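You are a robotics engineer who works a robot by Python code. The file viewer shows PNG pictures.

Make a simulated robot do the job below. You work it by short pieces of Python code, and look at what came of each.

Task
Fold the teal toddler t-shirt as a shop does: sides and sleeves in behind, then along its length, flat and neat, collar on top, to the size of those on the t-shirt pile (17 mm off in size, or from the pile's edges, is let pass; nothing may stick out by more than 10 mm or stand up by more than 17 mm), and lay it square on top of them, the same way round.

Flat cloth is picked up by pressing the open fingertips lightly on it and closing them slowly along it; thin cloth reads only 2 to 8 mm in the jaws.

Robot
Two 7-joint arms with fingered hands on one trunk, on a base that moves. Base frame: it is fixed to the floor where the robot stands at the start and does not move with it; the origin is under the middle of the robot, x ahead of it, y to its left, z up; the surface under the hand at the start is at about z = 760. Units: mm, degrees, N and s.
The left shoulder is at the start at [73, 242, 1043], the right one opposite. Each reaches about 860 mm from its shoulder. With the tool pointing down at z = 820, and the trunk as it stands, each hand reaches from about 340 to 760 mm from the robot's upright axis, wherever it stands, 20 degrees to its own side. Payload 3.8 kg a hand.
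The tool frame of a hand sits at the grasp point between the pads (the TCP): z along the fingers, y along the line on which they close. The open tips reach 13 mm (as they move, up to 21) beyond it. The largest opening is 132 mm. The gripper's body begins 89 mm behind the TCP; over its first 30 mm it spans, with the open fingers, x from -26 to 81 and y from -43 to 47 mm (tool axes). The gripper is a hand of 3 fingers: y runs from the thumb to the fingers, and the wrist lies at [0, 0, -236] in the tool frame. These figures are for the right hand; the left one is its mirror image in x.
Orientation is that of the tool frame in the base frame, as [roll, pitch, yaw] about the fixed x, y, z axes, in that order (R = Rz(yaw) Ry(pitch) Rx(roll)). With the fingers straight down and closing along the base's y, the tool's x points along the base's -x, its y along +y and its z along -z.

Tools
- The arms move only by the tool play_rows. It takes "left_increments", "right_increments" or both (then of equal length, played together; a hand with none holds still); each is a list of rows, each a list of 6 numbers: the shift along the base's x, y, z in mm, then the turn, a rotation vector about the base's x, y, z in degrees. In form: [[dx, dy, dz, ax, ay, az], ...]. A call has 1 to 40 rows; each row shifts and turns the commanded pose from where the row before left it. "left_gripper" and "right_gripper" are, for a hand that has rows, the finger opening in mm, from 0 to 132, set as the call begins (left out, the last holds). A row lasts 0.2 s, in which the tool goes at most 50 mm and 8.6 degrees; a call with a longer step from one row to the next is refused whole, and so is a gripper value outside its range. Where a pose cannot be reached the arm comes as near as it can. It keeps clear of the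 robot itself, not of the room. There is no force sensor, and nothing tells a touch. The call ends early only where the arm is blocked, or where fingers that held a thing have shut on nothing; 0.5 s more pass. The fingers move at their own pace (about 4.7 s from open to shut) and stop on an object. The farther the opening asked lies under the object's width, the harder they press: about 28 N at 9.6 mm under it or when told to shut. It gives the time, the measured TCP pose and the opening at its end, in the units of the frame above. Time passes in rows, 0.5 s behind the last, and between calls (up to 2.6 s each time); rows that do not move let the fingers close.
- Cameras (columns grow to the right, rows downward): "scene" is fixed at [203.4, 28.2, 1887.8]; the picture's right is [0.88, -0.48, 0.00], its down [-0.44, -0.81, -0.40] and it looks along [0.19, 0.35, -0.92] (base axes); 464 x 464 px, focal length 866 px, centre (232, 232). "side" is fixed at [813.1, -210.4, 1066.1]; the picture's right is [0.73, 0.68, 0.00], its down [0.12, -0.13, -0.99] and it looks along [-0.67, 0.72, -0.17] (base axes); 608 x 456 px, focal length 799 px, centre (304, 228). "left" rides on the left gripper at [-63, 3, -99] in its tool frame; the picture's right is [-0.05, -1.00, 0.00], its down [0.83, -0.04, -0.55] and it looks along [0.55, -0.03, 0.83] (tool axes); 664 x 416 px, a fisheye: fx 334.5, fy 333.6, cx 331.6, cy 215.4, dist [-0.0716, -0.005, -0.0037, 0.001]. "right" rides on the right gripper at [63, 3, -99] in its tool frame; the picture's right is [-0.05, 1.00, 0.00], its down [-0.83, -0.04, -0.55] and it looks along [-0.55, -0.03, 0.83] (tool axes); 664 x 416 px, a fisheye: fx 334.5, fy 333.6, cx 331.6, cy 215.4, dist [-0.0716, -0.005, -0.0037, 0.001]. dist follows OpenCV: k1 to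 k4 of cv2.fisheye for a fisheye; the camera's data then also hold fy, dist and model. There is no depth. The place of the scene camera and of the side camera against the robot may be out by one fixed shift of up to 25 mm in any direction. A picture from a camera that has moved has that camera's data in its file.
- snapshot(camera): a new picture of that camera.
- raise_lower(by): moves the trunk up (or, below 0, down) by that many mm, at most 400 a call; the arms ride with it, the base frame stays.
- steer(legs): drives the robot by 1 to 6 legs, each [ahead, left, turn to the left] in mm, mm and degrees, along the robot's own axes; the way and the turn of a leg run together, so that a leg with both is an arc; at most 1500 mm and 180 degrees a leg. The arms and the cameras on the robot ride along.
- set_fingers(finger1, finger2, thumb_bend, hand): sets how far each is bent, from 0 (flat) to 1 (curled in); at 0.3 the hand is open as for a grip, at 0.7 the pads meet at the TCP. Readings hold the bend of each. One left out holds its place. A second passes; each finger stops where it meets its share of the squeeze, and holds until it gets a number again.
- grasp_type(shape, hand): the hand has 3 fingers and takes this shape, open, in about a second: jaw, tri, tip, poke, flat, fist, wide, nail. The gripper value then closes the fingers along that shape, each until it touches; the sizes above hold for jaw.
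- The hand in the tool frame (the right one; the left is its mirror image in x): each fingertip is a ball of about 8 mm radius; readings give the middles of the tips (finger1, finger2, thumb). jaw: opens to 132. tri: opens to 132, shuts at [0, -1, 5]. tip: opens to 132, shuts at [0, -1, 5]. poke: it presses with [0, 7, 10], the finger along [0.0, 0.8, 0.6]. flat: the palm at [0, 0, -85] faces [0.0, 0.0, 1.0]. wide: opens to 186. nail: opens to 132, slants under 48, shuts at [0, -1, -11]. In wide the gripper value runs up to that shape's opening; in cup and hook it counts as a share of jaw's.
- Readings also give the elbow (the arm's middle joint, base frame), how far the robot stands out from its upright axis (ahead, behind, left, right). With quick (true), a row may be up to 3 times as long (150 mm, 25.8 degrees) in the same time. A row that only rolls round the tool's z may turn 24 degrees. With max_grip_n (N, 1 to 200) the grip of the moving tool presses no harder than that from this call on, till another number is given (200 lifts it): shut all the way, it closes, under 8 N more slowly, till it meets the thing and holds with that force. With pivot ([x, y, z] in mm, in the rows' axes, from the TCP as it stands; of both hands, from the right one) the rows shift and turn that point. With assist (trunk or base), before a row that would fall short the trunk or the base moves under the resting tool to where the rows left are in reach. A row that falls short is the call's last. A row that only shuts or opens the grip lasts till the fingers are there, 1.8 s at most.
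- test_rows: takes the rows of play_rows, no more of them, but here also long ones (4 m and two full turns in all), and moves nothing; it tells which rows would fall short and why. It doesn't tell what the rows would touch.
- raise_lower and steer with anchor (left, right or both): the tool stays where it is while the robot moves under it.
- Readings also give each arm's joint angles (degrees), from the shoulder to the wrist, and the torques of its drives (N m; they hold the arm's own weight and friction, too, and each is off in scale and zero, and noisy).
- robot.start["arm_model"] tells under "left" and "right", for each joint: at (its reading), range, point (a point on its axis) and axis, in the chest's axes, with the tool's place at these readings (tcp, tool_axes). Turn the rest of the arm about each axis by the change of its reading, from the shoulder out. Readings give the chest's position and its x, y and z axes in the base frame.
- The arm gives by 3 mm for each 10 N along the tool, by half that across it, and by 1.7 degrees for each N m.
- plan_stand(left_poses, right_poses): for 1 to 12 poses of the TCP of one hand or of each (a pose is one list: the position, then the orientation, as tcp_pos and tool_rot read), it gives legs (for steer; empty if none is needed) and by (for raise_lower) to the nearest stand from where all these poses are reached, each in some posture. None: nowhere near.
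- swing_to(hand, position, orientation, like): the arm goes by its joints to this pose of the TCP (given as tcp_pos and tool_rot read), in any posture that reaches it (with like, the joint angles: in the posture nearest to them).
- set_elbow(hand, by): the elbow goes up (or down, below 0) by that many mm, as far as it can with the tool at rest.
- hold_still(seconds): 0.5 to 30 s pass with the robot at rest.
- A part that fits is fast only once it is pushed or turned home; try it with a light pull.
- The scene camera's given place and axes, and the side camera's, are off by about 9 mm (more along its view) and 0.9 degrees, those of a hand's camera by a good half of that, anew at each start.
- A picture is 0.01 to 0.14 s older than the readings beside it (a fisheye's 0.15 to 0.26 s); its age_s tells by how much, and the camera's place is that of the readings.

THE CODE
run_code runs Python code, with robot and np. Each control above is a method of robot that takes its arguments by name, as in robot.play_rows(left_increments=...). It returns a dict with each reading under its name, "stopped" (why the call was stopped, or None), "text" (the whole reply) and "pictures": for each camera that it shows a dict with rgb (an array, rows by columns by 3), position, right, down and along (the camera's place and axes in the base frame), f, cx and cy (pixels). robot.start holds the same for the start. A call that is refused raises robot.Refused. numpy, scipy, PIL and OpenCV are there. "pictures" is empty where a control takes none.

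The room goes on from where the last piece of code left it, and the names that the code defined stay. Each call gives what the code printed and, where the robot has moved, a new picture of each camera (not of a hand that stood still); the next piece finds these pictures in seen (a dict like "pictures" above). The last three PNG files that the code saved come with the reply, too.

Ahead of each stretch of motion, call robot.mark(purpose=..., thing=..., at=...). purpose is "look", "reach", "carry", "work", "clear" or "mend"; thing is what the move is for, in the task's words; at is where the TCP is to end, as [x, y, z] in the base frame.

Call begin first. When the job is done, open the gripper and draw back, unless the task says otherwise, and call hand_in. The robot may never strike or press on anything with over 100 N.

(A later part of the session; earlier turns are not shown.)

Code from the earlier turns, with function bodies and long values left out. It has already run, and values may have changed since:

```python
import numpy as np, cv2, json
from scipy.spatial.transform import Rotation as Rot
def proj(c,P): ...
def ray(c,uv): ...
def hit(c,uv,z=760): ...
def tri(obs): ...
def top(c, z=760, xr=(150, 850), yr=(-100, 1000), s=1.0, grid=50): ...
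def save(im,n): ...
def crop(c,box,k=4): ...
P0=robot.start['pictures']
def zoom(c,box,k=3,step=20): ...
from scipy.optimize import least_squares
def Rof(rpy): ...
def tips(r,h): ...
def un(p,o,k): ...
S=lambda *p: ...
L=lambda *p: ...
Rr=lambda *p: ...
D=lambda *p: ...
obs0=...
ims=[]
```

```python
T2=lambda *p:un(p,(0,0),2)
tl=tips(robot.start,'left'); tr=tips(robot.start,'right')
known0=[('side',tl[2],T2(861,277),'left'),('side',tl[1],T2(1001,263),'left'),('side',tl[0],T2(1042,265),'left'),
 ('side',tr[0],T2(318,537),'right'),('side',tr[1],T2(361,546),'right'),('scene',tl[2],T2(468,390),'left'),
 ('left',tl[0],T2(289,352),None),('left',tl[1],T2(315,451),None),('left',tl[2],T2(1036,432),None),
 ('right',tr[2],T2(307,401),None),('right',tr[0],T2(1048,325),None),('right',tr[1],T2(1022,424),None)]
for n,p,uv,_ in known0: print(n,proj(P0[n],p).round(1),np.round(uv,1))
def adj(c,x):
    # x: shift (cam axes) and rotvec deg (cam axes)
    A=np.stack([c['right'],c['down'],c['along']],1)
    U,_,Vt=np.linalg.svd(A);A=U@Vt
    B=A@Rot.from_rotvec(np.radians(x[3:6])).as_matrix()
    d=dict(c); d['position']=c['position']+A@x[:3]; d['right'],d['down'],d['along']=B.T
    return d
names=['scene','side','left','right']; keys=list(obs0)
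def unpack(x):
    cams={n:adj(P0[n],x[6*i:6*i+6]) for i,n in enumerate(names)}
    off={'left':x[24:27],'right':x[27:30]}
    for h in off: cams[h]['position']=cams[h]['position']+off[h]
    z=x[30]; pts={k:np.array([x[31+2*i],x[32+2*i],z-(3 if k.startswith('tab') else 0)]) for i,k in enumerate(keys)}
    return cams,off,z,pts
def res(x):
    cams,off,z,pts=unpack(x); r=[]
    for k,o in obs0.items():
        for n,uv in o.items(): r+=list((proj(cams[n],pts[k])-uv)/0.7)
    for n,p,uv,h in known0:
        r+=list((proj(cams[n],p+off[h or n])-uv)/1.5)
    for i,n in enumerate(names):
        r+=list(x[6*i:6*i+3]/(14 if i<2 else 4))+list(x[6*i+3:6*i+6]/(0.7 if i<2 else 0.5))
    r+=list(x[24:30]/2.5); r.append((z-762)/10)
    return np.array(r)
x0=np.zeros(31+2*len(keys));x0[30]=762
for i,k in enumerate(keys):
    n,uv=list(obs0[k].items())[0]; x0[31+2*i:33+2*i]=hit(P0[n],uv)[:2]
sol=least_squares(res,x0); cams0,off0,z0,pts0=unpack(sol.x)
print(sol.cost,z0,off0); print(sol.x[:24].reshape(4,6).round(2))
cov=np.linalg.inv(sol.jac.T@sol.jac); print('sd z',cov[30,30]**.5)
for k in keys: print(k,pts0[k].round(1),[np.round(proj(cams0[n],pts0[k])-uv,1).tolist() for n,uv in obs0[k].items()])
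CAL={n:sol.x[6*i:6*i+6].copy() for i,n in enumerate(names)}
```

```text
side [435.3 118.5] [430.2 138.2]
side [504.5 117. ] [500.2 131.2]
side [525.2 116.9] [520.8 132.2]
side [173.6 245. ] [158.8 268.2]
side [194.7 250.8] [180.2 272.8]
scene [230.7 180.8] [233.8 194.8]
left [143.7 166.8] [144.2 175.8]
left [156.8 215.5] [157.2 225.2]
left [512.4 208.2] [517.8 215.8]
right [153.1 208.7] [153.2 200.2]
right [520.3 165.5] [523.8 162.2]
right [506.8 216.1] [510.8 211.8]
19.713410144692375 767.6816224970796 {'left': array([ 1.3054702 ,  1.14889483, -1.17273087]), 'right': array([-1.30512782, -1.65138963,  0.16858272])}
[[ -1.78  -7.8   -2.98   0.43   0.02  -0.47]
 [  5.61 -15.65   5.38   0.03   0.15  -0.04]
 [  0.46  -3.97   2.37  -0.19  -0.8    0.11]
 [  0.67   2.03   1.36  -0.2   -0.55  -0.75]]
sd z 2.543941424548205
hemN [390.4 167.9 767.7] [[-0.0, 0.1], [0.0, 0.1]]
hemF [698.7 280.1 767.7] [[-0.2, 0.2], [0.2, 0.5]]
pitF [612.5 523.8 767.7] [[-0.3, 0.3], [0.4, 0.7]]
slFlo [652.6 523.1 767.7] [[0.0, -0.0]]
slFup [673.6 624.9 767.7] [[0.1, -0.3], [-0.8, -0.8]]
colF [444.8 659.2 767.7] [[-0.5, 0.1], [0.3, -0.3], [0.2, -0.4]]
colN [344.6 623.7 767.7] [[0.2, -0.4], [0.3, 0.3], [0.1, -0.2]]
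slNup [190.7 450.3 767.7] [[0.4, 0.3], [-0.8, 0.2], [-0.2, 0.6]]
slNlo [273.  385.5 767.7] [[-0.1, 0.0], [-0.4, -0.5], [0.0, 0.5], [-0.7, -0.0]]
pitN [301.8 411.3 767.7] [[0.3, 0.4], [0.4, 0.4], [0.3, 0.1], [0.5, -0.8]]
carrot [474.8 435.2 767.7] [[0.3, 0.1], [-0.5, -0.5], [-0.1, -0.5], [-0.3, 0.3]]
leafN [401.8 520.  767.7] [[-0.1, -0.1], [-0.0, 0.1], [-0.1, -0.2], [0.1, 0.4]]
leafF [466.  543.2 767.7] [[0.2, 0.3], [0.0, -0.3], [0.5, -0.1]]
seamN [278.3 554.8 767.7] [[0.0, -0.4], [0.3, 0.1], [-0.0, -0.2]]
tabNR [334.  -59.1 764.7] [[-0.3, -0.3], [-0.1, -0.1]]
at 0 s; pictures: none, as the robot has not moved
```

```python
def C(c,n): return adj(c,CAL[n])
cs=cams0
fr=hit(cs['right'],(196,68),764); bk=hit(cs['right'],T2(775,767),764); fl=hit(cs['side'],D(594,69),764)
e1=hit(cs['scene'],S(40,778),764); e2=hit(cs['scene'],S(450,1158),764)
b1=hit(cs['scene'],S(630,2),764); b2=hit(cs['scene'],S(1158,385),764)
print(fr,bk,fl,e1,e2,b1,b2)
for a,b in [(fr,fl),(e2,e1),(b2,b1),(fr,bk)]: print(np.degrees(np.arctan2(*(b-a)[[1,0]])))
TH=19.6
def Rz(a): return Rot.from_euler('z',a,degrees=True).as_matrix()
RT=Rz(TH)
toT=lambda p:np.asarray(p,float)@RT
toB=lambda p:np.asarray(p,float)@RT.T
for k in keys: print(k,toT(pts0[k]).round(1))
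for p in [fr,bk,fl,e1,e2,b1,b2]: print(toT(p).round(0))
def topT(c,z=767,ur=(250,950),wr=(-200,1100),s=1.0,grid=50):
    d=dict(c)
    for k in ['position','right','down','along']: d[k]=toT(c[k])
    return top(d,z,ur,wr,s,grid)
Z8=lambda *p:un(p,(480,240),8); L4=lambda *p:un(p,(0,10),4)
for nm,a,b in [('colR',Z8(594,419),L4(290,605)),('colL',Z8(636,299),L4(193,689)),('shL',Z8(800,235),L4(135,680)),('greyR',Z8(608,531),L4(316,573)),('shR',Z8(720,455),L4(310,520))]:
    p,e=tri([(cs['side'],a),(cs['left'],b)]); print(nm,toT(p).round(1),np.round(e,1))
save(topT(cs['left'],808,(450,900),(550,1050),2),'a.png')
save(topT(cs['scene'],767,(250,950),(-100,900),1.2),'b.png')
```

```text
[334.14628396 -59.34666796 764.        ] [908.11137602 146.37491846 764.        ] [-105.80371331 1145.59441942  764.        ] [125.36243791 508.07269714 764.        ] [232.71073498 220.57478915 764.        ] [663.13145462 820.89269064 764.        ] [806.2481579  425.81036844 764.        ]
110.05822913459816
110.47503342022317
109.91267987319975
19.71878504359733
hemN [424.1  27.2 767.7]
hemF [752.1  29.5 767.7]
pitF [752.7 287.9 767.7]
slFlo [790.3 273.9 767.7]
slFup [844.1 362.7 767.7]
colF [640.1 471.8 767.7]
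colN [533.8 472.  767.7]
slNup [330.7 360.2 767.7]
slNlo [386.5 271.6 767.7]
pitN [422.3 286.2 767.7]
carrot [593.3 250.7 767.7]
leafN [552.9 355.1 767.7]
leafF [621.2 355.4 767.7]
seamN [448.3 429.3 767.7]
tabNR [ 294.8 -167.8  764.7]
[ 295. -168.  764.]
[ 905. -167.  764.]
[ 285. 1115.  764.]
[289. 437. 764.]
[293. 130. 764.]
[900. 551. 764.]
[902. 131. 764.]
colR [593.7 712.5 794.4] [1.1 0.9]
colL [592.1 808.8 795.7] [1.3 1. ]
shL [617.6 846.4 802.8] [0.3 0.2]
greyR [597.3 711.  774.3] [1.1 0.8]
shR [617.4 672.5 799.8] [0.4 0.3]
at 0 s; pictures: a.png, b.png
```

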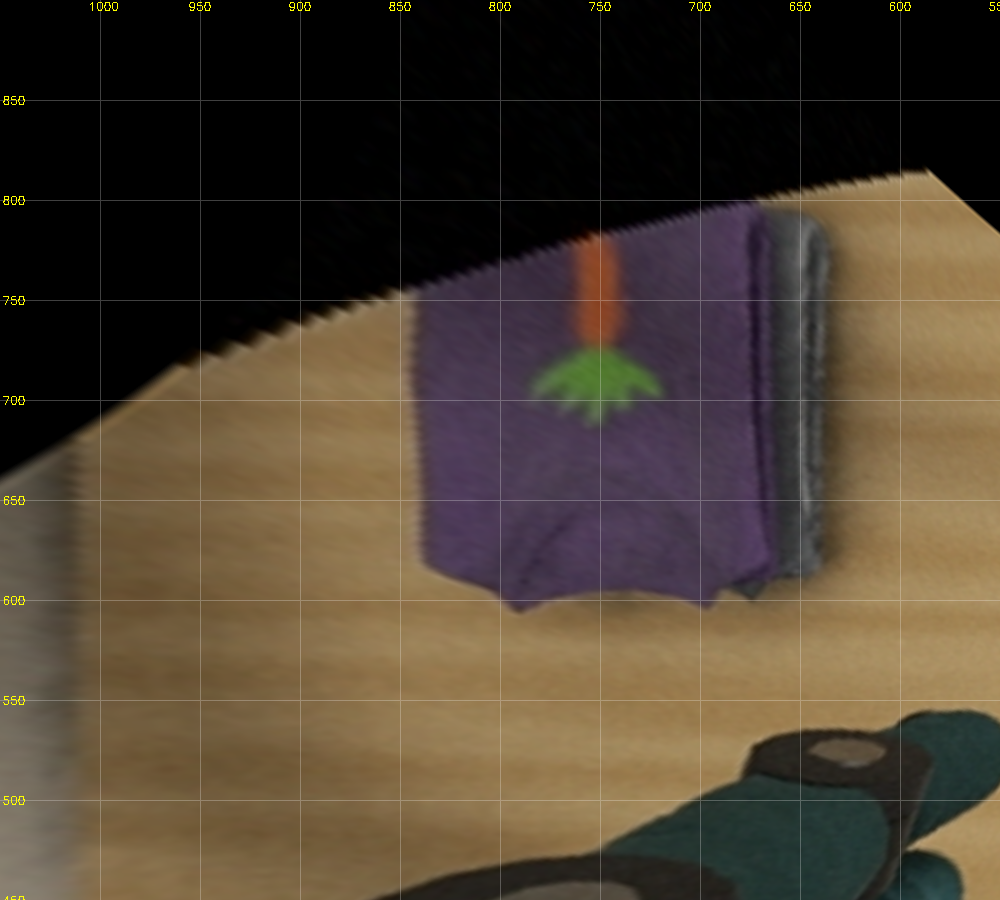

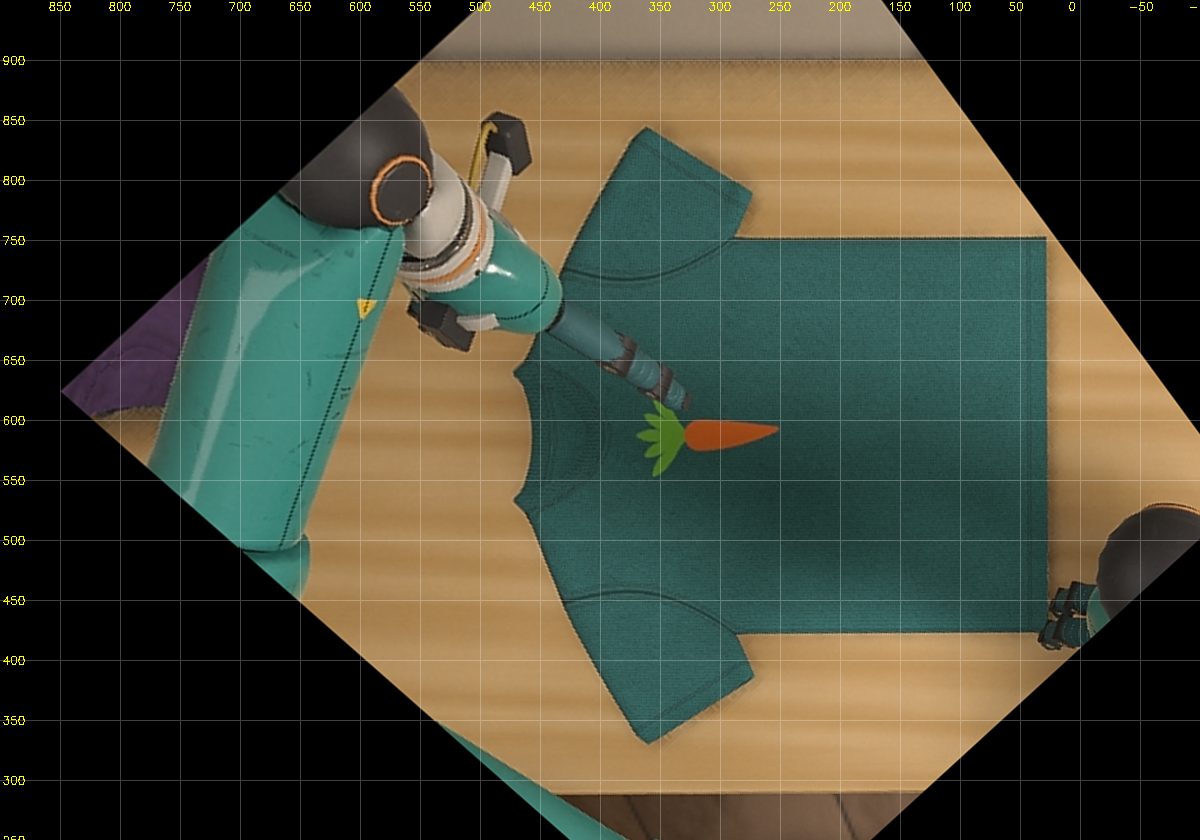

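```python
TH=20.0; RT=Rz(TH)
def Rtool(az,tilt=0,roll=0):
    """table frame. az: azimuth of tool y (0=+u). tilt>0: fingertips point toward +y_tool. roll about tool y."""
    y=np.array([np.cos(np.radians(az)),np.sin(np.radians(az)),0]); z=np.array([0,0,-1.]); x=np.cross(y,z)
    R=np.stack([x,y,z],1)
    return R@Rot.from_euler('x',-tilt,degrees=True).as_matrix()@Rot.from_euler('y',roll,degrees=True).as_matrix()
print(Rtool(0,45).round(2))
def pose6(p,R): return [float(v) for v in list(toB(p))+list(Rot.from_matrix(RT@R).as_euler('xyz',degrees=True))]
for k in keys: print(k,toT(pts0[k]).round(1))
Lp=[((690,560,1000),Rtool(0)),((680,418,780),Rtool(0)),((730,418,960),Rtool(0,25)),((785,418,1135),Rtool(0,45)),((400,418,780),Rtool(0,40)),((735,340,780),Rtool(0)),((580,340,940),Rtool(0,20)),((420,340,790),Rtool(0,40))]
Rp=[((600,46,900),Rtool(0)),((680,46,780),Rtool(0)),((730,46,960),Rtool(0,25)),((785,46,1135),Rtool(0,45)),((400,46,780),Rtool(0,40)),((640,46,780),Rtool(0)),((580,46,850),Rtool(0,20)),((520,46,790),Rtool(0,40))]
print(robot.plan_stand(left_poses=[pose6(*a) for a in Lp],right_poses=[pose6(*a) for a in Rp]))
for uv in [(458,232),(456,330),(462,350),(497,222),(545,206)]:
    print(uv,[hit(cs['left'],uv,z).round(0) for z in (100,250,400)])
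```

```text
[[ 0.    0.71  0.71]
 [ 1.    0.    0.  ]
 [ 0.    0.71 -0.71]]
hemN [424.3  24.2 767.7]
hemF [752.3  24.2 767.7]
pitF [754.7 282.7 767.7]
slFlo [792.2 268.4 767.7]
slFup [846.7 356.8 767.7]
colF [643.4 467.3 767.7]
colN [537.1 468.2 767.7]
slNup [333.2 357.9 767.7]
slNlo [388.4 268.9 767.7]
pitN [424.3 283.3 767.7]
carrot [595.  246.6 767.7]
leafN [555.4 351.3 767.7]
leafF [623.7 351.1 767.7]
seamN [451.2 426.1 767.7]
tabNR [ 293.6 -169.8  764.7]
{'stopped': None, 'text': 'legs: None\nby: None', 'legs': None, 'by': None, 'pictures': {}}
(458, 232) [array([-284.,  -64.,  100.]), array([-175.,   15.,  250.]), array([-66.,  95., 400.])]
(456, 330) [array([-973., -275.,  100.]), array([-764., -165.,  250.]), array([-556.,  -55.,  400.])]
(462, 350) [array([-1205.,  -400.,   100.]), array([-963., -272.,  250.]), array([-721., -144.,  400.])]
(497, 222) [array([-228., -240.,  100.]), array([-127., -135.,  250.]), array([-26., -30., 400.])]
(545, 206) [array([-133., -482.,  100.]), array([ -46., -343.,  250.]), array([  42., -203.,  400.])]
at 0 s; pictures: scene, side
```

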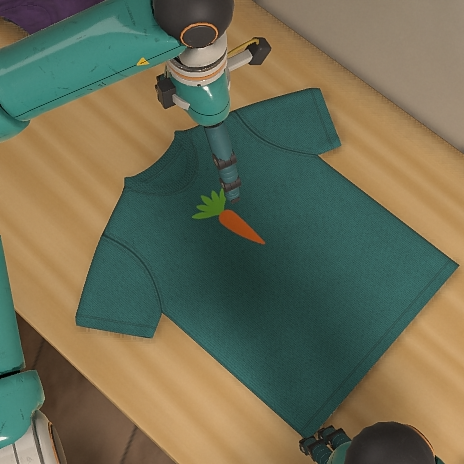

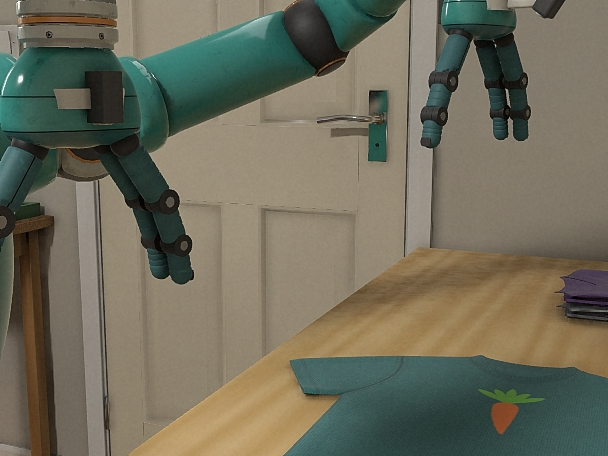

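```python
AM=robot.start['arm_model']
def fk(h,q,full=False):
    m=AM[h]; R=np.eye(3); t=np.zeros(3); ax=[];pt=[]
    for i in range(7):
        a=np.array(m['axis'][i]);a=a/np.linalg.norm(a);p=np.array(m['point'][i])
        ax.append(R@a);pt.append(R@p+t)
        Ri=Rot.from_rotvec(a*np.radians(q[i]-m['at'][i])).as_matrix()
        t=R@(p-Ri@p)+t; R=R@Ri
    P=R@np.array(m['tcp'])+t; Rt=R@np.array(m['tool_axes']).T
    if full:
        J=np.array([np.r_[np.cross(a,P-p),a] for a,p in zip(ax,pt)]).T
        return P,Rt,J,np.array(pt)
    return P,Rt
CH0=np.array(robot.start['chest axes']).T
for h in ['left','right']:
    P,Rt,J,pt=fk(h,AM[h]['at'],True); print(CH0@P+robot.start['chest position'],(pt@CH0.T+robot.start['chest position']).round(0).tolist())
    print(np.linalg.norm(np.diff(pt,axis=0),axis=1))
def ik(h,p,R,stand=(0,235,0),dz=0,q0=None,n=6,pitch=None):
    # p,R in table frame; stand=(u,w,heading rel table)
    Rb=Rz(stand[2]); CH=CH0 if pitch is None else Rot.from_euler('y',pitch,degrees=True).as_matrix()
    cp=Rb@np.array([42,0,1055.3+dz])+[stand[0],stand[1],0]; Rc=Rb@CH
    pc=Rc.T@(np.array(p)-cp); Rcc=Rc.T@R; rg=np.array(AM[h]['range']); best=None
    rs=np.random.RandomState(0)
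    for k in range(n):
        s=np.array(q0 if (q0 is not None and k==0) else AM[h]['at'] if k==0 else rs.uniform(rg[:,0],rg[:,1])*0.7)
        s=np.clip(s,rg[:,0]+3.1,rg[:,1]-3.1)
        def f(q):
            P,Rt=fk(h,q); return np.r_[P-pc,Rot.from_matrix(Rt@Rcc.T).as_rotvec()*300,(q-s)*1e-3]
        r=least_squares(f,s,bounds=(rg[:,0]+3,rg[:,1]-3),max_nfev=60)
        e=np.linalg.norm(r.fun[:6])
        if best is None or e<best[0]: best=(e,r.x)
        if e<0.5: break
    return best
for h,Ps in [('left',Lp),('right',Rp)]:
    for p,R in Ps:
        e,q=ik(h,p,R); r=robot.plan_stand(**{h+'_poses':[pose6(p,R)]})
        print(h,p,round(e,1),q.round(0),r['legs'],r['by'])
```

```text
[ 405.44459  480.8     1043.88647] [[63.0, 174.0, 1046.0], [73.0, 242.0, 1043.0], [86.0, 334.0, 1070.0], [144.0, 540.0, 1147.0], [231.0, 541.0, 1195.0], [405.0, 483.0, 1280.0], [405.0, 482.0, 1225.0]]
[ 69.04121957  96.70780734 227.57005515  99.68440199 202.40266797
  55.04634411]
[368.35482  69.9     958.65191] [[63.0, -174.0, 1046.0], [92.0, -233.0, 1067.0], [185.0, -240.0, 1092.0], [403.0, -225.0, 1154.0], [411.0, -128.0, 1173.0], [368.0, 69.0, 1195.0], [368.0, 69.0, 1140.0]]
[ 68.98101188  96.77799337 227.63633278  99.77504698 202.35538046
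  55.04443659]
left (690, 560, 1000) 7.1 [131.  32.  92.  11.  97. 106. 165.] [[75.0, 225.0, 0.0]] 0.0
left (680, 418, 780) 0.0 [  94.   24.  -12.   45.   30. -107.   17.] [[0.0, 150.0, 0.0]] 0.0
left (730, 418, 960) 0.0 [ 102.   36.  -22.   64.   40. -103.   27.] [[0.0, 75.0, 0.0]] 0.0
left (785, 418, 1135) 0.0 [119.  37. -24.  52.  36. -91.  22.] [[0.0, 150.0, 0.0]] 0.0
left (400, 418, 780) 32.3 [ -63.  144.   69.  141. -148.   73.  -66.] [] 0.0
left (735, 340, 780) 29.5 [ 116.   19.  -83.   11.  -83.   82. -163.] [[75.0, 150.0, 0.0]] 0.0
left (580, 340, 940) 0.0 [ 100.   45.  -38.  100.   64. -112.   63.] [] 0.0
left (420, 340, 790) 21.1 [  78.   46.  -63.  141. -154.  112.  -87.] [] 100.0
right (600, 46, 900) 0.0 [118.  59. -75.  78.  98. -94.  46.] [[75.0, 225.0, 0.0]] 0.0
right (680, 46, 780) 0.0 [110.  41. -76.  46.  91. -85.  28.] [[75.0, 225.0, 0.0], [0.0, 0.0, 15.0]] 0.0
right (730, 46, 960) 0.0 [120.  53. -70.  65.  79. -81.  39.] [[75.0, 225.0, 0.0]] 0.0
right (785, 46, 1135) 0.0 [133.  51. -69.  53.  73. -75.  33.] [[75.0, 300.0, 0.0]] 0.0
right (400, 46, 780) 32.5 [-63. 144.  69. 141.  31. -73. 114.] [] 0.0
right (640, 46, 780) 0.0 [107.  50. -76.  65.  90. -85.  39.] [[75.0, 225.0, 0.0]] 0.0
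right (580, 46, 850) 0.0 [106.  69. -71. 108.  75. -80.  65.] [[0.0, 150.0, 0.0]] 0.0
right (520, 46, 790) 0.0 [ 79.  71. -61. 134.  35. -82.  85.] [] 0.0
at 0 s; pictures: scene, side
```

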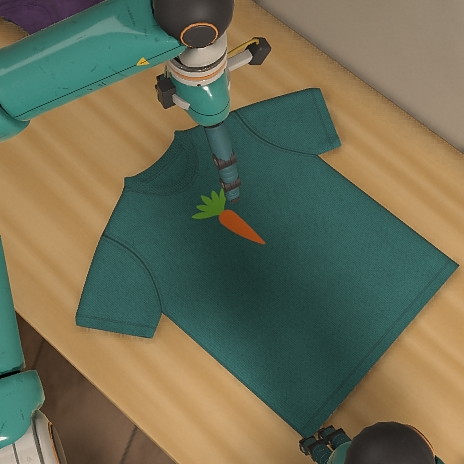

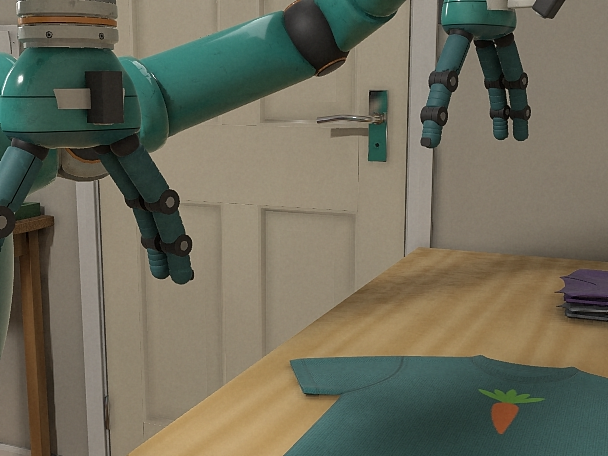

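```python
from scipy.spatial.transform import Slerp, RotationSpline
from scipy.interpolate import CubicSpline, PchipInterpolator
CMD={}; LAST=[robot.start]; LOG=[]
def meas(h,r=None):
    r=r or LAST[0]; return toT(r[h+'_tcp_pos']), RT.T@Rof(r[h+'_tool_rot'])
def sync(hs=('left','right')):
    for h in hs: CMD[h]=meas(h)
def show(r=None,hs=('left','right')):
    r=r or LAST[0]
    print('t',r['clock'],'stopped',r['stopped'])
    for h in hs:
        p,R=meas(h,r); e=p-CMD[h][0]; er=np.degrees(Rot.from_matrix(R@CMD[h][1].T).as_rotvec())
        print(' ',h,p.round(1),'err',e.round(1),er.round(1),'w',r[h+'_width'],'q',np.round(r[h+'_joint angles']).tolist(),'tips',r[h+'_fingertips'])
def rows_of(h,path):
    p0,R0=CMD[h]; out=[]
    for p,R in path:
        out.append([float(v) for v in np.r_[toB(np.array(p)-p0),RT@np.degrees(Rot.from_matrix(R@R0.T).as_rotvec())]]); p0,R0=np.array(p,float),R
    return out
def curve(h,wps,n,ease=True,start=None,t=None):
    w=[start or CMD[h]]+list(wps); P=np.array([a[0] for a in w],float); Rs=Rot.from_matrix([a[1] for a in w])
    if t is None:
        d=np.maximum(np.linalg.norm(np.diff(P,axis=0),axis=1),np.degrees((Rs[1:]*Rs[:-1].inv()).magnitude())*5)+1e-6
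        t=np.r_[0,np.cumsum(d)]
    t=np.array(t,float); t=t/t[-1]
    s=np.arange(1,n+1)/n
    if ease:
        k=np.arange(n)+.5; m=max(1,min(n/3,4)); v=np.minimum(1,np.minimum(k,n-k)/m); s=np.cumsum(v)/v.sum()
    s=np.clip(s,0,1)
    f=PchipInterpolator(t,P) if len(w)>2 else (lambda x:P[0]+np.outer(x,P[1]-P[0]))
    return list(zip(f(s),Slerp(t,Rs)(s).as_matrix()))
def test(**paths):
    r=robot.test_rows(**{h+'_increments':rows_of(h,p) for h,p in paths.items()}); print(r['text']); return r
def go(left=None,right=None,lg=None,rg=None,quiet=False,**kw):
    a={}
    for h,p,g in [('left',left,lg),('right',right,rg)]:
        if p is not None:
            a[h+'_increments']=rows_of(h,p)
            if g is not None: a[h+'_gripper']=g
    r=robot.play_rows(**a,**kw); LAST[0]=r; LOG.append(r)
    for h,p in [('left',left),('right',right)]:
        if p is not None: CMD[h]=(np.array(p[-1][0],float),p[-1][1])
    if not quiet or r['stopped']: show(r)
    if r['stopped']: print(r['text'])
    return r
def mark(purpose,thing,p): robot.mark(purpose=purpose,thing=thing,at=[float(v) for v in toB(p).round(0)])
def base(r=None):
    x,y,hd=(r or LAST[0])['robot x, y, heading']; return np.r_[toT([x,y,0])[:2],hd-TH]
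def leg_to(u,w,hd):
    b=base(); d=np.array([u-b[0],w-b[1],0]); a=hd-b[2]
    v=Rz(-(b[2]+a/2))@d/np.sinc(a/360)
    return [float(v[0]),float(v[1]),float(a)]
sync()
lg=leg_to(15,235,0); print(lg)
mark('reach','teal toddler t-shirt',(680,418,780))
r=robot.steer(legs=[lg]); LAST[0]=r; LOG.append(r); sync(); print(r['text']); print(base()); show()
```

```text
[-29.601617951033997, 236.59856196618333, 20.1]
clock: 2.8
left_tcp_pos: [144.4, 816.4, 1044.5]
left_tool_rot: [-179.6, 0.1, -159.7]
left_width: 131.9
left_shape: jaw
left_bend: [0.3, 0.3, 0.3]
left_fingertips: [[-11.6, 74.2, 4.7], [11.7, 73.6, 5.2], [-0.4, -75.1, 4.0]]
left_joint angles: [28.8, 108.5, 27.5, 91.9, -70.5, 114.5, -71.3]
left_joint torques: [3.94, 13.53, 5.47, -1.09, -0.02, -0.01, 0.01]
left_elbow: [-122.9, 783.1, 1147.0]
right_tcp_pos: [251.5, 418.0, 958.8]
right_tool_rot: [179.7, 0.2, -160.1]
right_width: 131.9
right_shape: jaw
right_bend: [0.3, 0.3, 0.3]
right_fingertips: [[12.1, 74.4, 4.1], [-12.4, 74.0, 5.0], [-0.4, -75.2, 4.4]]
right_joint angles: [131.2, 32.6, -67.7, 104.1, 106.8, -95.9, 12.7]
right_joint torques: [14.71, 5.03, 6.7, -1.3, 0.05, 0.11, -0.01]
right_elbow: [385.9, 154.1, 1154.9]
trunk travel left (down, up): [-357.0, 125.0]
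robot x, y, heading: [-73.0, 224.8, 20.2]
stands out: [490.0, 280.0, 610.0, 310.0]
chest position: [-27.4, 240.8, 1055.4]
chest axes: [[0.8243, 0.3038, -0.4778], [-0.3454, 0.9384, 0.0007], [0.4486, 0.1644, 0.8785]]
[8.28856690e+00 2.36210372e+02 2.00000000e-01]
t 2.8 stopped None
  left [ 414.9  717.8 1044.5] err [0. 0. 0.] [0. 0. 0.] w 131.9 q [29.0, 108.0, 28.0, 92.0, -70.0, 114.0, -71.0] tips [[-11.6, 74.2, 4.7], [11.7, 73.6, 5.2], [-0.4, -75.1, 4.0]]
  right [379.3 306.8 958.8] err [0. 0. 0.] [0. 0. 0.] w 131.9 q [131.0, 33.0, -68.0, 104.0, 107.0, -96.0, 13.0] tips [[12.1, 74.4, 4.1], [-12.4, 74.0, 5.0], [-0.4, -75.2, 4.4]]
at 3 s; pictures: scene, right, left, side
```

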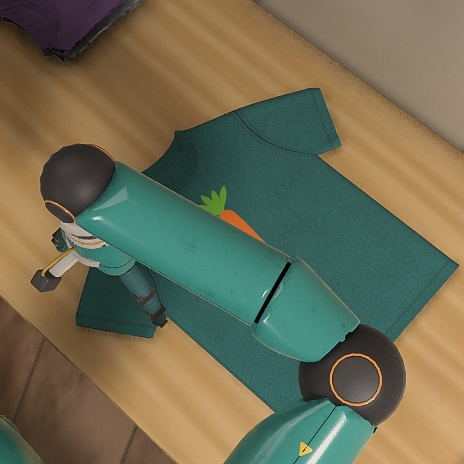

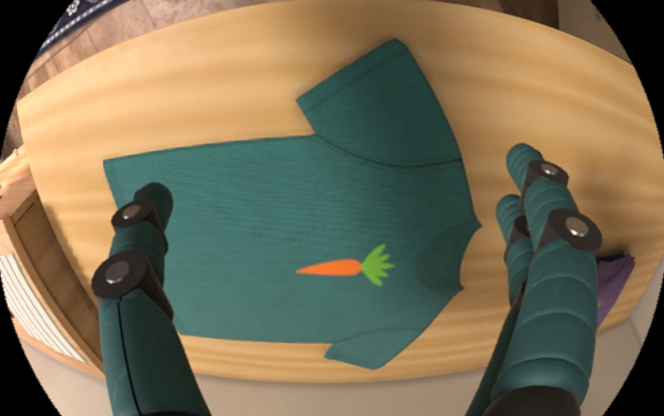

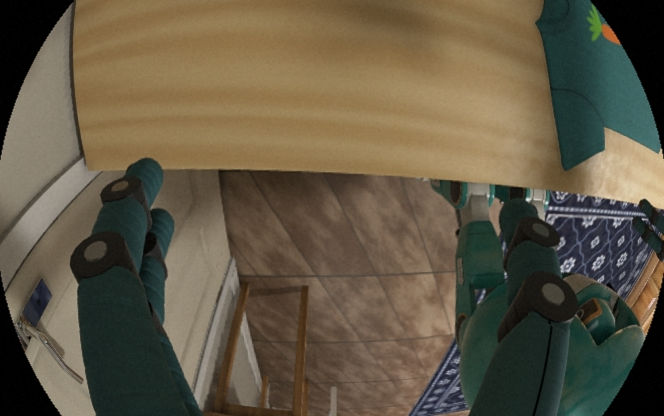

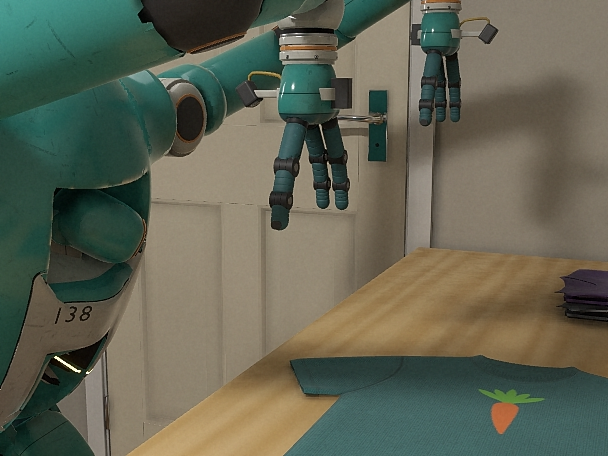

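```python
P1=dict(seen); R1=LAST[0]
def Ry(a): return Rot.from_euler('y',a,degrees=True).as_matrix()
def Rx(a): return Rot.from_euler('x',a,degrees=True).as_matrix()
def RF(az,fwd=0,lft=0): # fingertips lean toward +u by fwd, toward +w by lft
    return Rx(lft)@Ry(-fwd)@Rtool(az)
print(RF(180,30)[:,2],RF(0,0,20)[:,2])
Lw=[((660,600,1000),RF(105,25)),((680,430,860),RF(175,3)),((680,418,780),RF(180)),((720,418,960),RF(180,22)),((795,418,1135),RF(180,45)),((600,418,950),RF(180,35)),((430,418,782),RF(180,25))]
Rw=[((570,130,920),RF(35)),((675,48,860),RF(3)),((680,46,780),RF(0)),((720,46,960),RF(0,22)),((795,46,1135),RF(0,45)),((600,46,950),RF(0,35)),((430,46,782),RF(0,25))]
r=test(left=Lw,right=Rw); print({k:v for k,v in r.items() if k not in('text','pictures')})
save(topT(C(P1['scene'],'scene'),800,(550,900),(600,900),3),'a.png')
```

```text
[ 0.5        0.        -0.8660254] [ 0.          0.34202014 -0.93969262]
left hand would fall short: row 2, 3, 4, 5, 6 (row 2: joint 2 at its end (1 is at the shoulder); short by 155.0 mm and 51.0 degrees; the last pose is in reach with the trunk moved by -50.0 mm; with assist the robot looks for a place from which the rows are in reach)
left fingertips at the last pose, as now bent (base frame): [[195.0, 530.0, 746.0], [204.0, 507.0, 746.0], [326.0, 564.0, 810.0]]
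right fingertips at the last pose, as now bent (base frame): [[449.0, 226.0, 809.0], [457.0, 203.0, 809.0], [326.0, 168.0, 747.0]]
{'stopped': None, 'left hand would fall short': 'row 2, 3, 4, 5, 6 (row 2: joint 2 at its end (1 is at the shoulder); short by 155.0 mm and 51.0 degrees; the last pose is in reach with the trunk moved by -50.0 mm; with assist the robot looks for a place from which the rows are in reach)', 'left fingertips at the last pose, as now bent (base frame)': [[195.0, 530.0, 746.0], [204.0, 507.0, 746.0], [326.0, 564.0, 810.0]], 'right fingertips at the last pose, as now bent (base frame)': [[449.0, 226.0, 809.0], [457.0, 203.0, 809.0], [326.0, 168.0, 747.0]]}
at 3 s; pictures: scene, side, a.png
```

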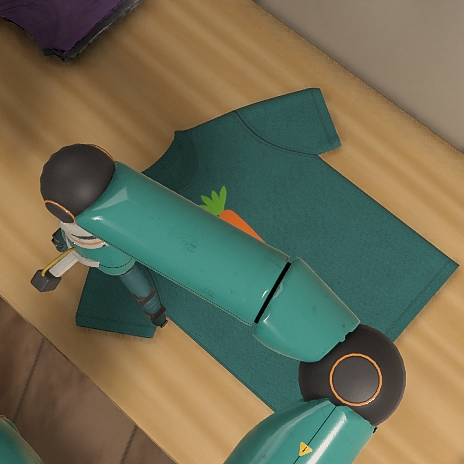

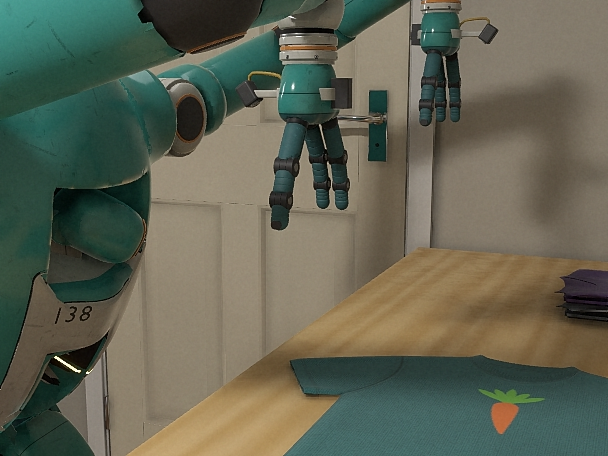

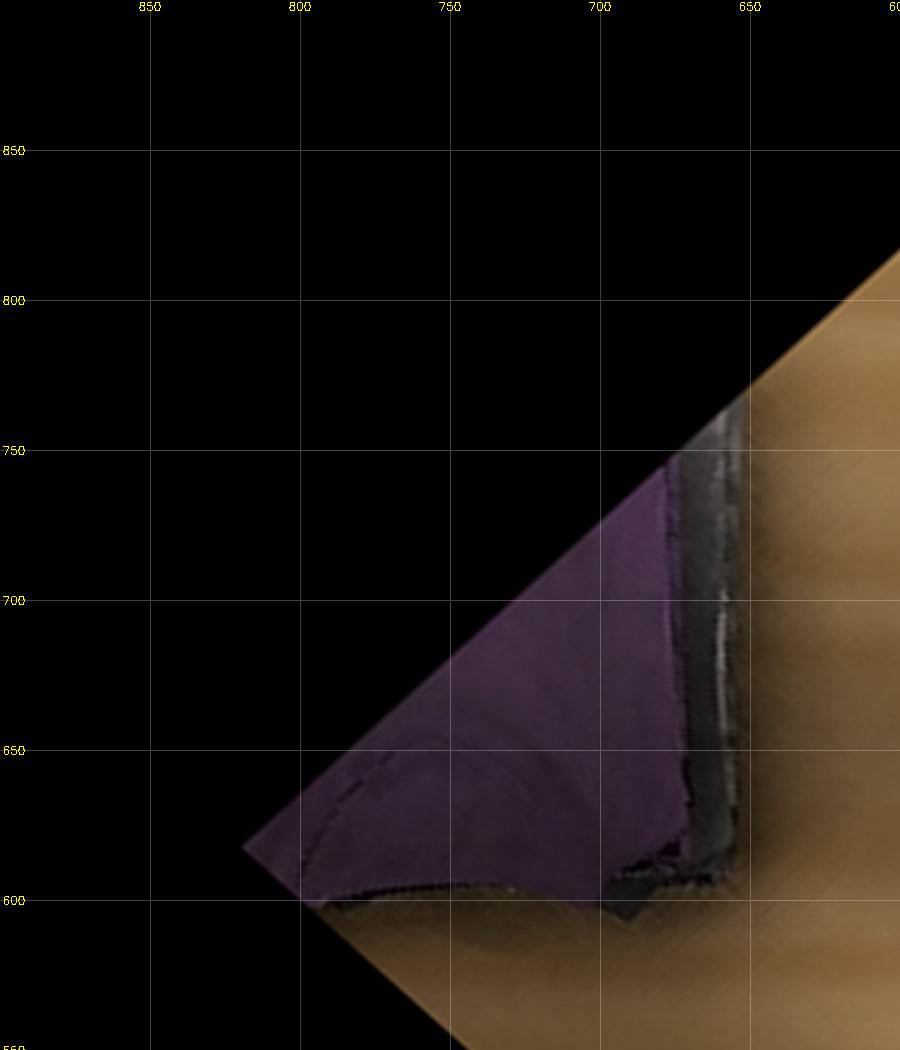

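```python
def chestT(r=None):
    r=r or LAST[0]; A=np.array(r['chest axes']).T; U,_,Vt=np.linalg.svd(A)
    return toT(r['chest position']),RT.T@U@Vt
def fkT(h,q,r=None):
    cp,Rc=chestT(r); P,Rt,J,pt=fk(h,q,True); return cp+Rc@P,Rc@Rt,pt@Rc.T+cp
def ikn(h,p,R,q0,r=None,wq=0.02,ch=None):
    cp,Rc=ch or chestT(r); pc=Rc.T@(np.array(p)-cp); Rcc=Rc.T@R; rg=np.array(AM[h]['range']); q0=np.array(q0,float)
    def f(q):
        P,Rt=fk(h,q); return np.r_[P-pc,Rot.from_matrix(Rt@Rcc.T).as_rotvec()*300,(q-q0)*wq]
    s=least_squares(f,np.clip(q0,rg[:,0]+2.1,rg[:,1]-2.1),bounds=(rg[:,0]+2,rg[:,1]-2),max_nfev=80)
    return np.linalg.norm(s.fun[:6]),s.x
qn=np.array(LAST[0]['left_joint angles'])
for seed in ([110,60,-60,65,-100,85,-30],[90,60,-30,65,-110,95,-30]):
    e,q=ikn('left',*Lw[0],seed); print(e,q.round(0))
    for s in np.linspace(0,1,6):
        p,R,pt=fkT('left',qn+(q-qn)*s); print('  ',p.round(0),R[:,2].round(2),pt[3].round(0))
    for p,R in Lw[1:]:
        e,q=ikn('left',p,R,q); print(p,round(e,1),q.round(0))
```

```text
0.004208836461834243 [108.  81. -55.  84. -95.  87. -46.]
   [ 415.  718. 1045.] [ 0.   -0.01 -1.  ] [ 153.  777. 1147.]
   [ 453.  727. 1016.] [ 0.09 -0.06 -0.99] [ 166.  782. 1119.]
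   [501. 717. 990.] [ 0.17 -0.09 -0.98] [ 192.  780. 1097.]
   [555. 688. 976.] [ 0.24 -0.09 -0.97] [ 229.  768. 1087.]
   [610. 647. 978.] [ 0.32 -0.06 -0.94] [ 268.  747. 1093.]
   [ 660.  600. 1000.] [ 0.42  0.   -0.91] [ 303.  718. 1117.]
(680, 430, 860) 0.0 [109.  48. -63.  60. -97.  95.  30.]
(680, 418, 780) 0.0 [104.  42. -65.  53. -99.  90.  33.]
(720, 418, 960) 0.0 [ 115.   53.  -60.   69. -105.   89.   41.]
(795, 418, 1135) 0.0 [ 129.   49.  -60.   55. -115.   80.   33.]
(600, 418, 950) 0.0 [ 109.   72.  -62.  117. -112.   85.   70.]
(430, 418, 782) 7.7 [  56.   50.  -28.  142. -138.  113.   69.]
0.002451534163734012 [  94.   72.  -28.   83. -109.  100.  -49.]
   [ 415.  718. 1045.] [ 0.   -0.01 -1.  ] [ 153.  777. 1147.]
   [ 449.  736. 1018.] [ 0.1  -0.05 -0.99] [ 165.  785. 1109.]
   [494. 732. 992.] [ 0.18 -0.07 -0.98] [ 194.  782. 1076.]
   [548. 707. 976.] [ 0.25 -0.07 -0.97] [ 234.  768. 1055.]
   [606. 661. 977.] [ 0.32 -0.05 -0.94] [ 281.  741. 1048.]
   [ 660.  600. 1000.] [ 0.42  0.   -0.91] [ 326.  705. 1060.]
(680, 430, 860) 0.0 [  99.   39.  -34.   59. -121.  108.   25.]
(680, 418, 780) 0.0 [  95.   35.  -36.   52. -124.  102.   28.]
(720, 418, 960) 0.0 [ 104.   42.  -32.   69. -128.  104.   34.]
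(795, 418, 1135) 0.0 [ 121.   41.  -33.   54. -136.   89.   26.]
(600, 418, 950) 0.0 [  86.   54.  -26.  116. -128.  108.   57.]
(430, 418, 782) 7.7 [  56.   50.  -28.  142. -138.  113.   69.]
at 3 s; pictures: none, as the robot has not moved
```

```python
mark('reach','teal toddler t-shirt',(680,418,780))
p6=pose6(*Lw[0])
r=robot.swing_to(hand='left',position=p6[:3],orientation=p6[3:],like=[108,75,-55,84,-97,88,-46]); LAST[0]=r; LOG.append(r); CMD['left']=(np.array(Lw[0][0],float),Lw[0][1]); show(); print(r['chest position'],r['chest axes'])
```

```text
t 6.0 stopped None
  left [ 660.2  600.8 1000. ] err [ 0.2  0.8 -0. ] [-0.   0.4  0.3] w 131.9 q [107.0, 80.0, -52.0, 84.0, -96.0, 89.0, -46.0] tips [[-11.6, 74.2, 4.7], [11.7, 73.6, 5.2], [-0.4, -75.1, 4.0]]
  right [378.9 308.2 958.8] err [-0.4  1.4  0. ] [0. 0. 0.] w 131.9 q [132.0, 33.0, -68.0, 104.0, 107.0, -96.0, 13.0] tips [[12.1, 74.4, 4.1], [-12.4, 74.0, 5.0], [-0.4, -75.2, 4.4]]
[-28.0, 241.5, 1054.4] [[0.8237, 0.3033, -0.479], [-0.3456, 0.9384, -0.0001], [0.4495, 0.1656, 0.8778]]
at 6 s; pictures: scene, left, side
```

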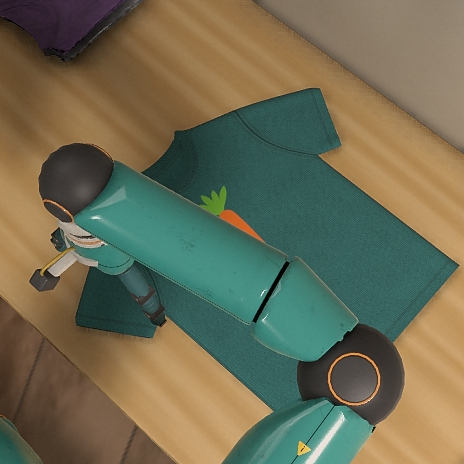

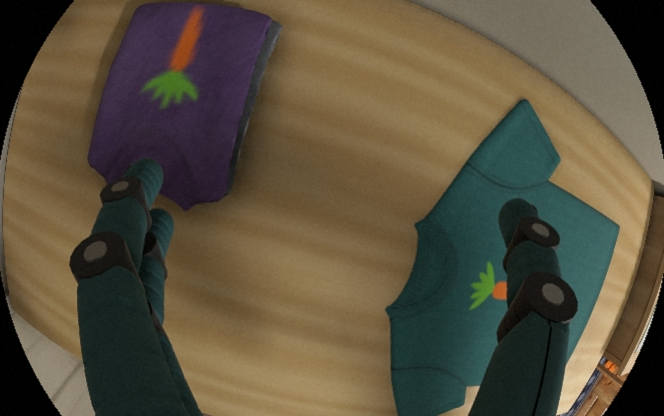

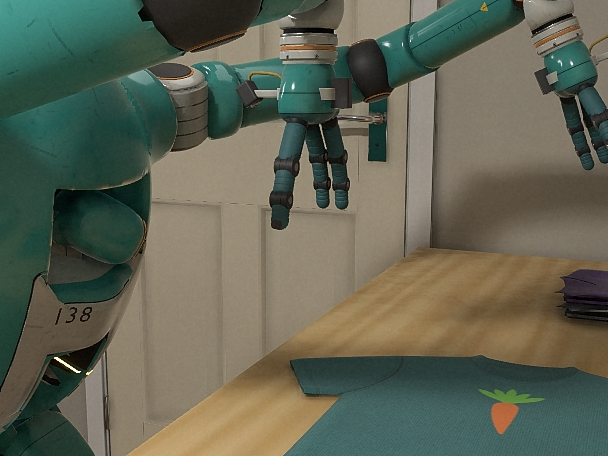

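```python
P2=dict(seen); R2=LAST[0]
save(zoom(P2['left'],(70,0,310,230),4),'a.png')
save(zoom(P2['left'],(370,80,640,416),3),'b.png')
save(zoom(P1['right'],(80,20,520,390),3),'c.png')
```

```text
at 6 s; pictures: a.png, b.png, c.png
```

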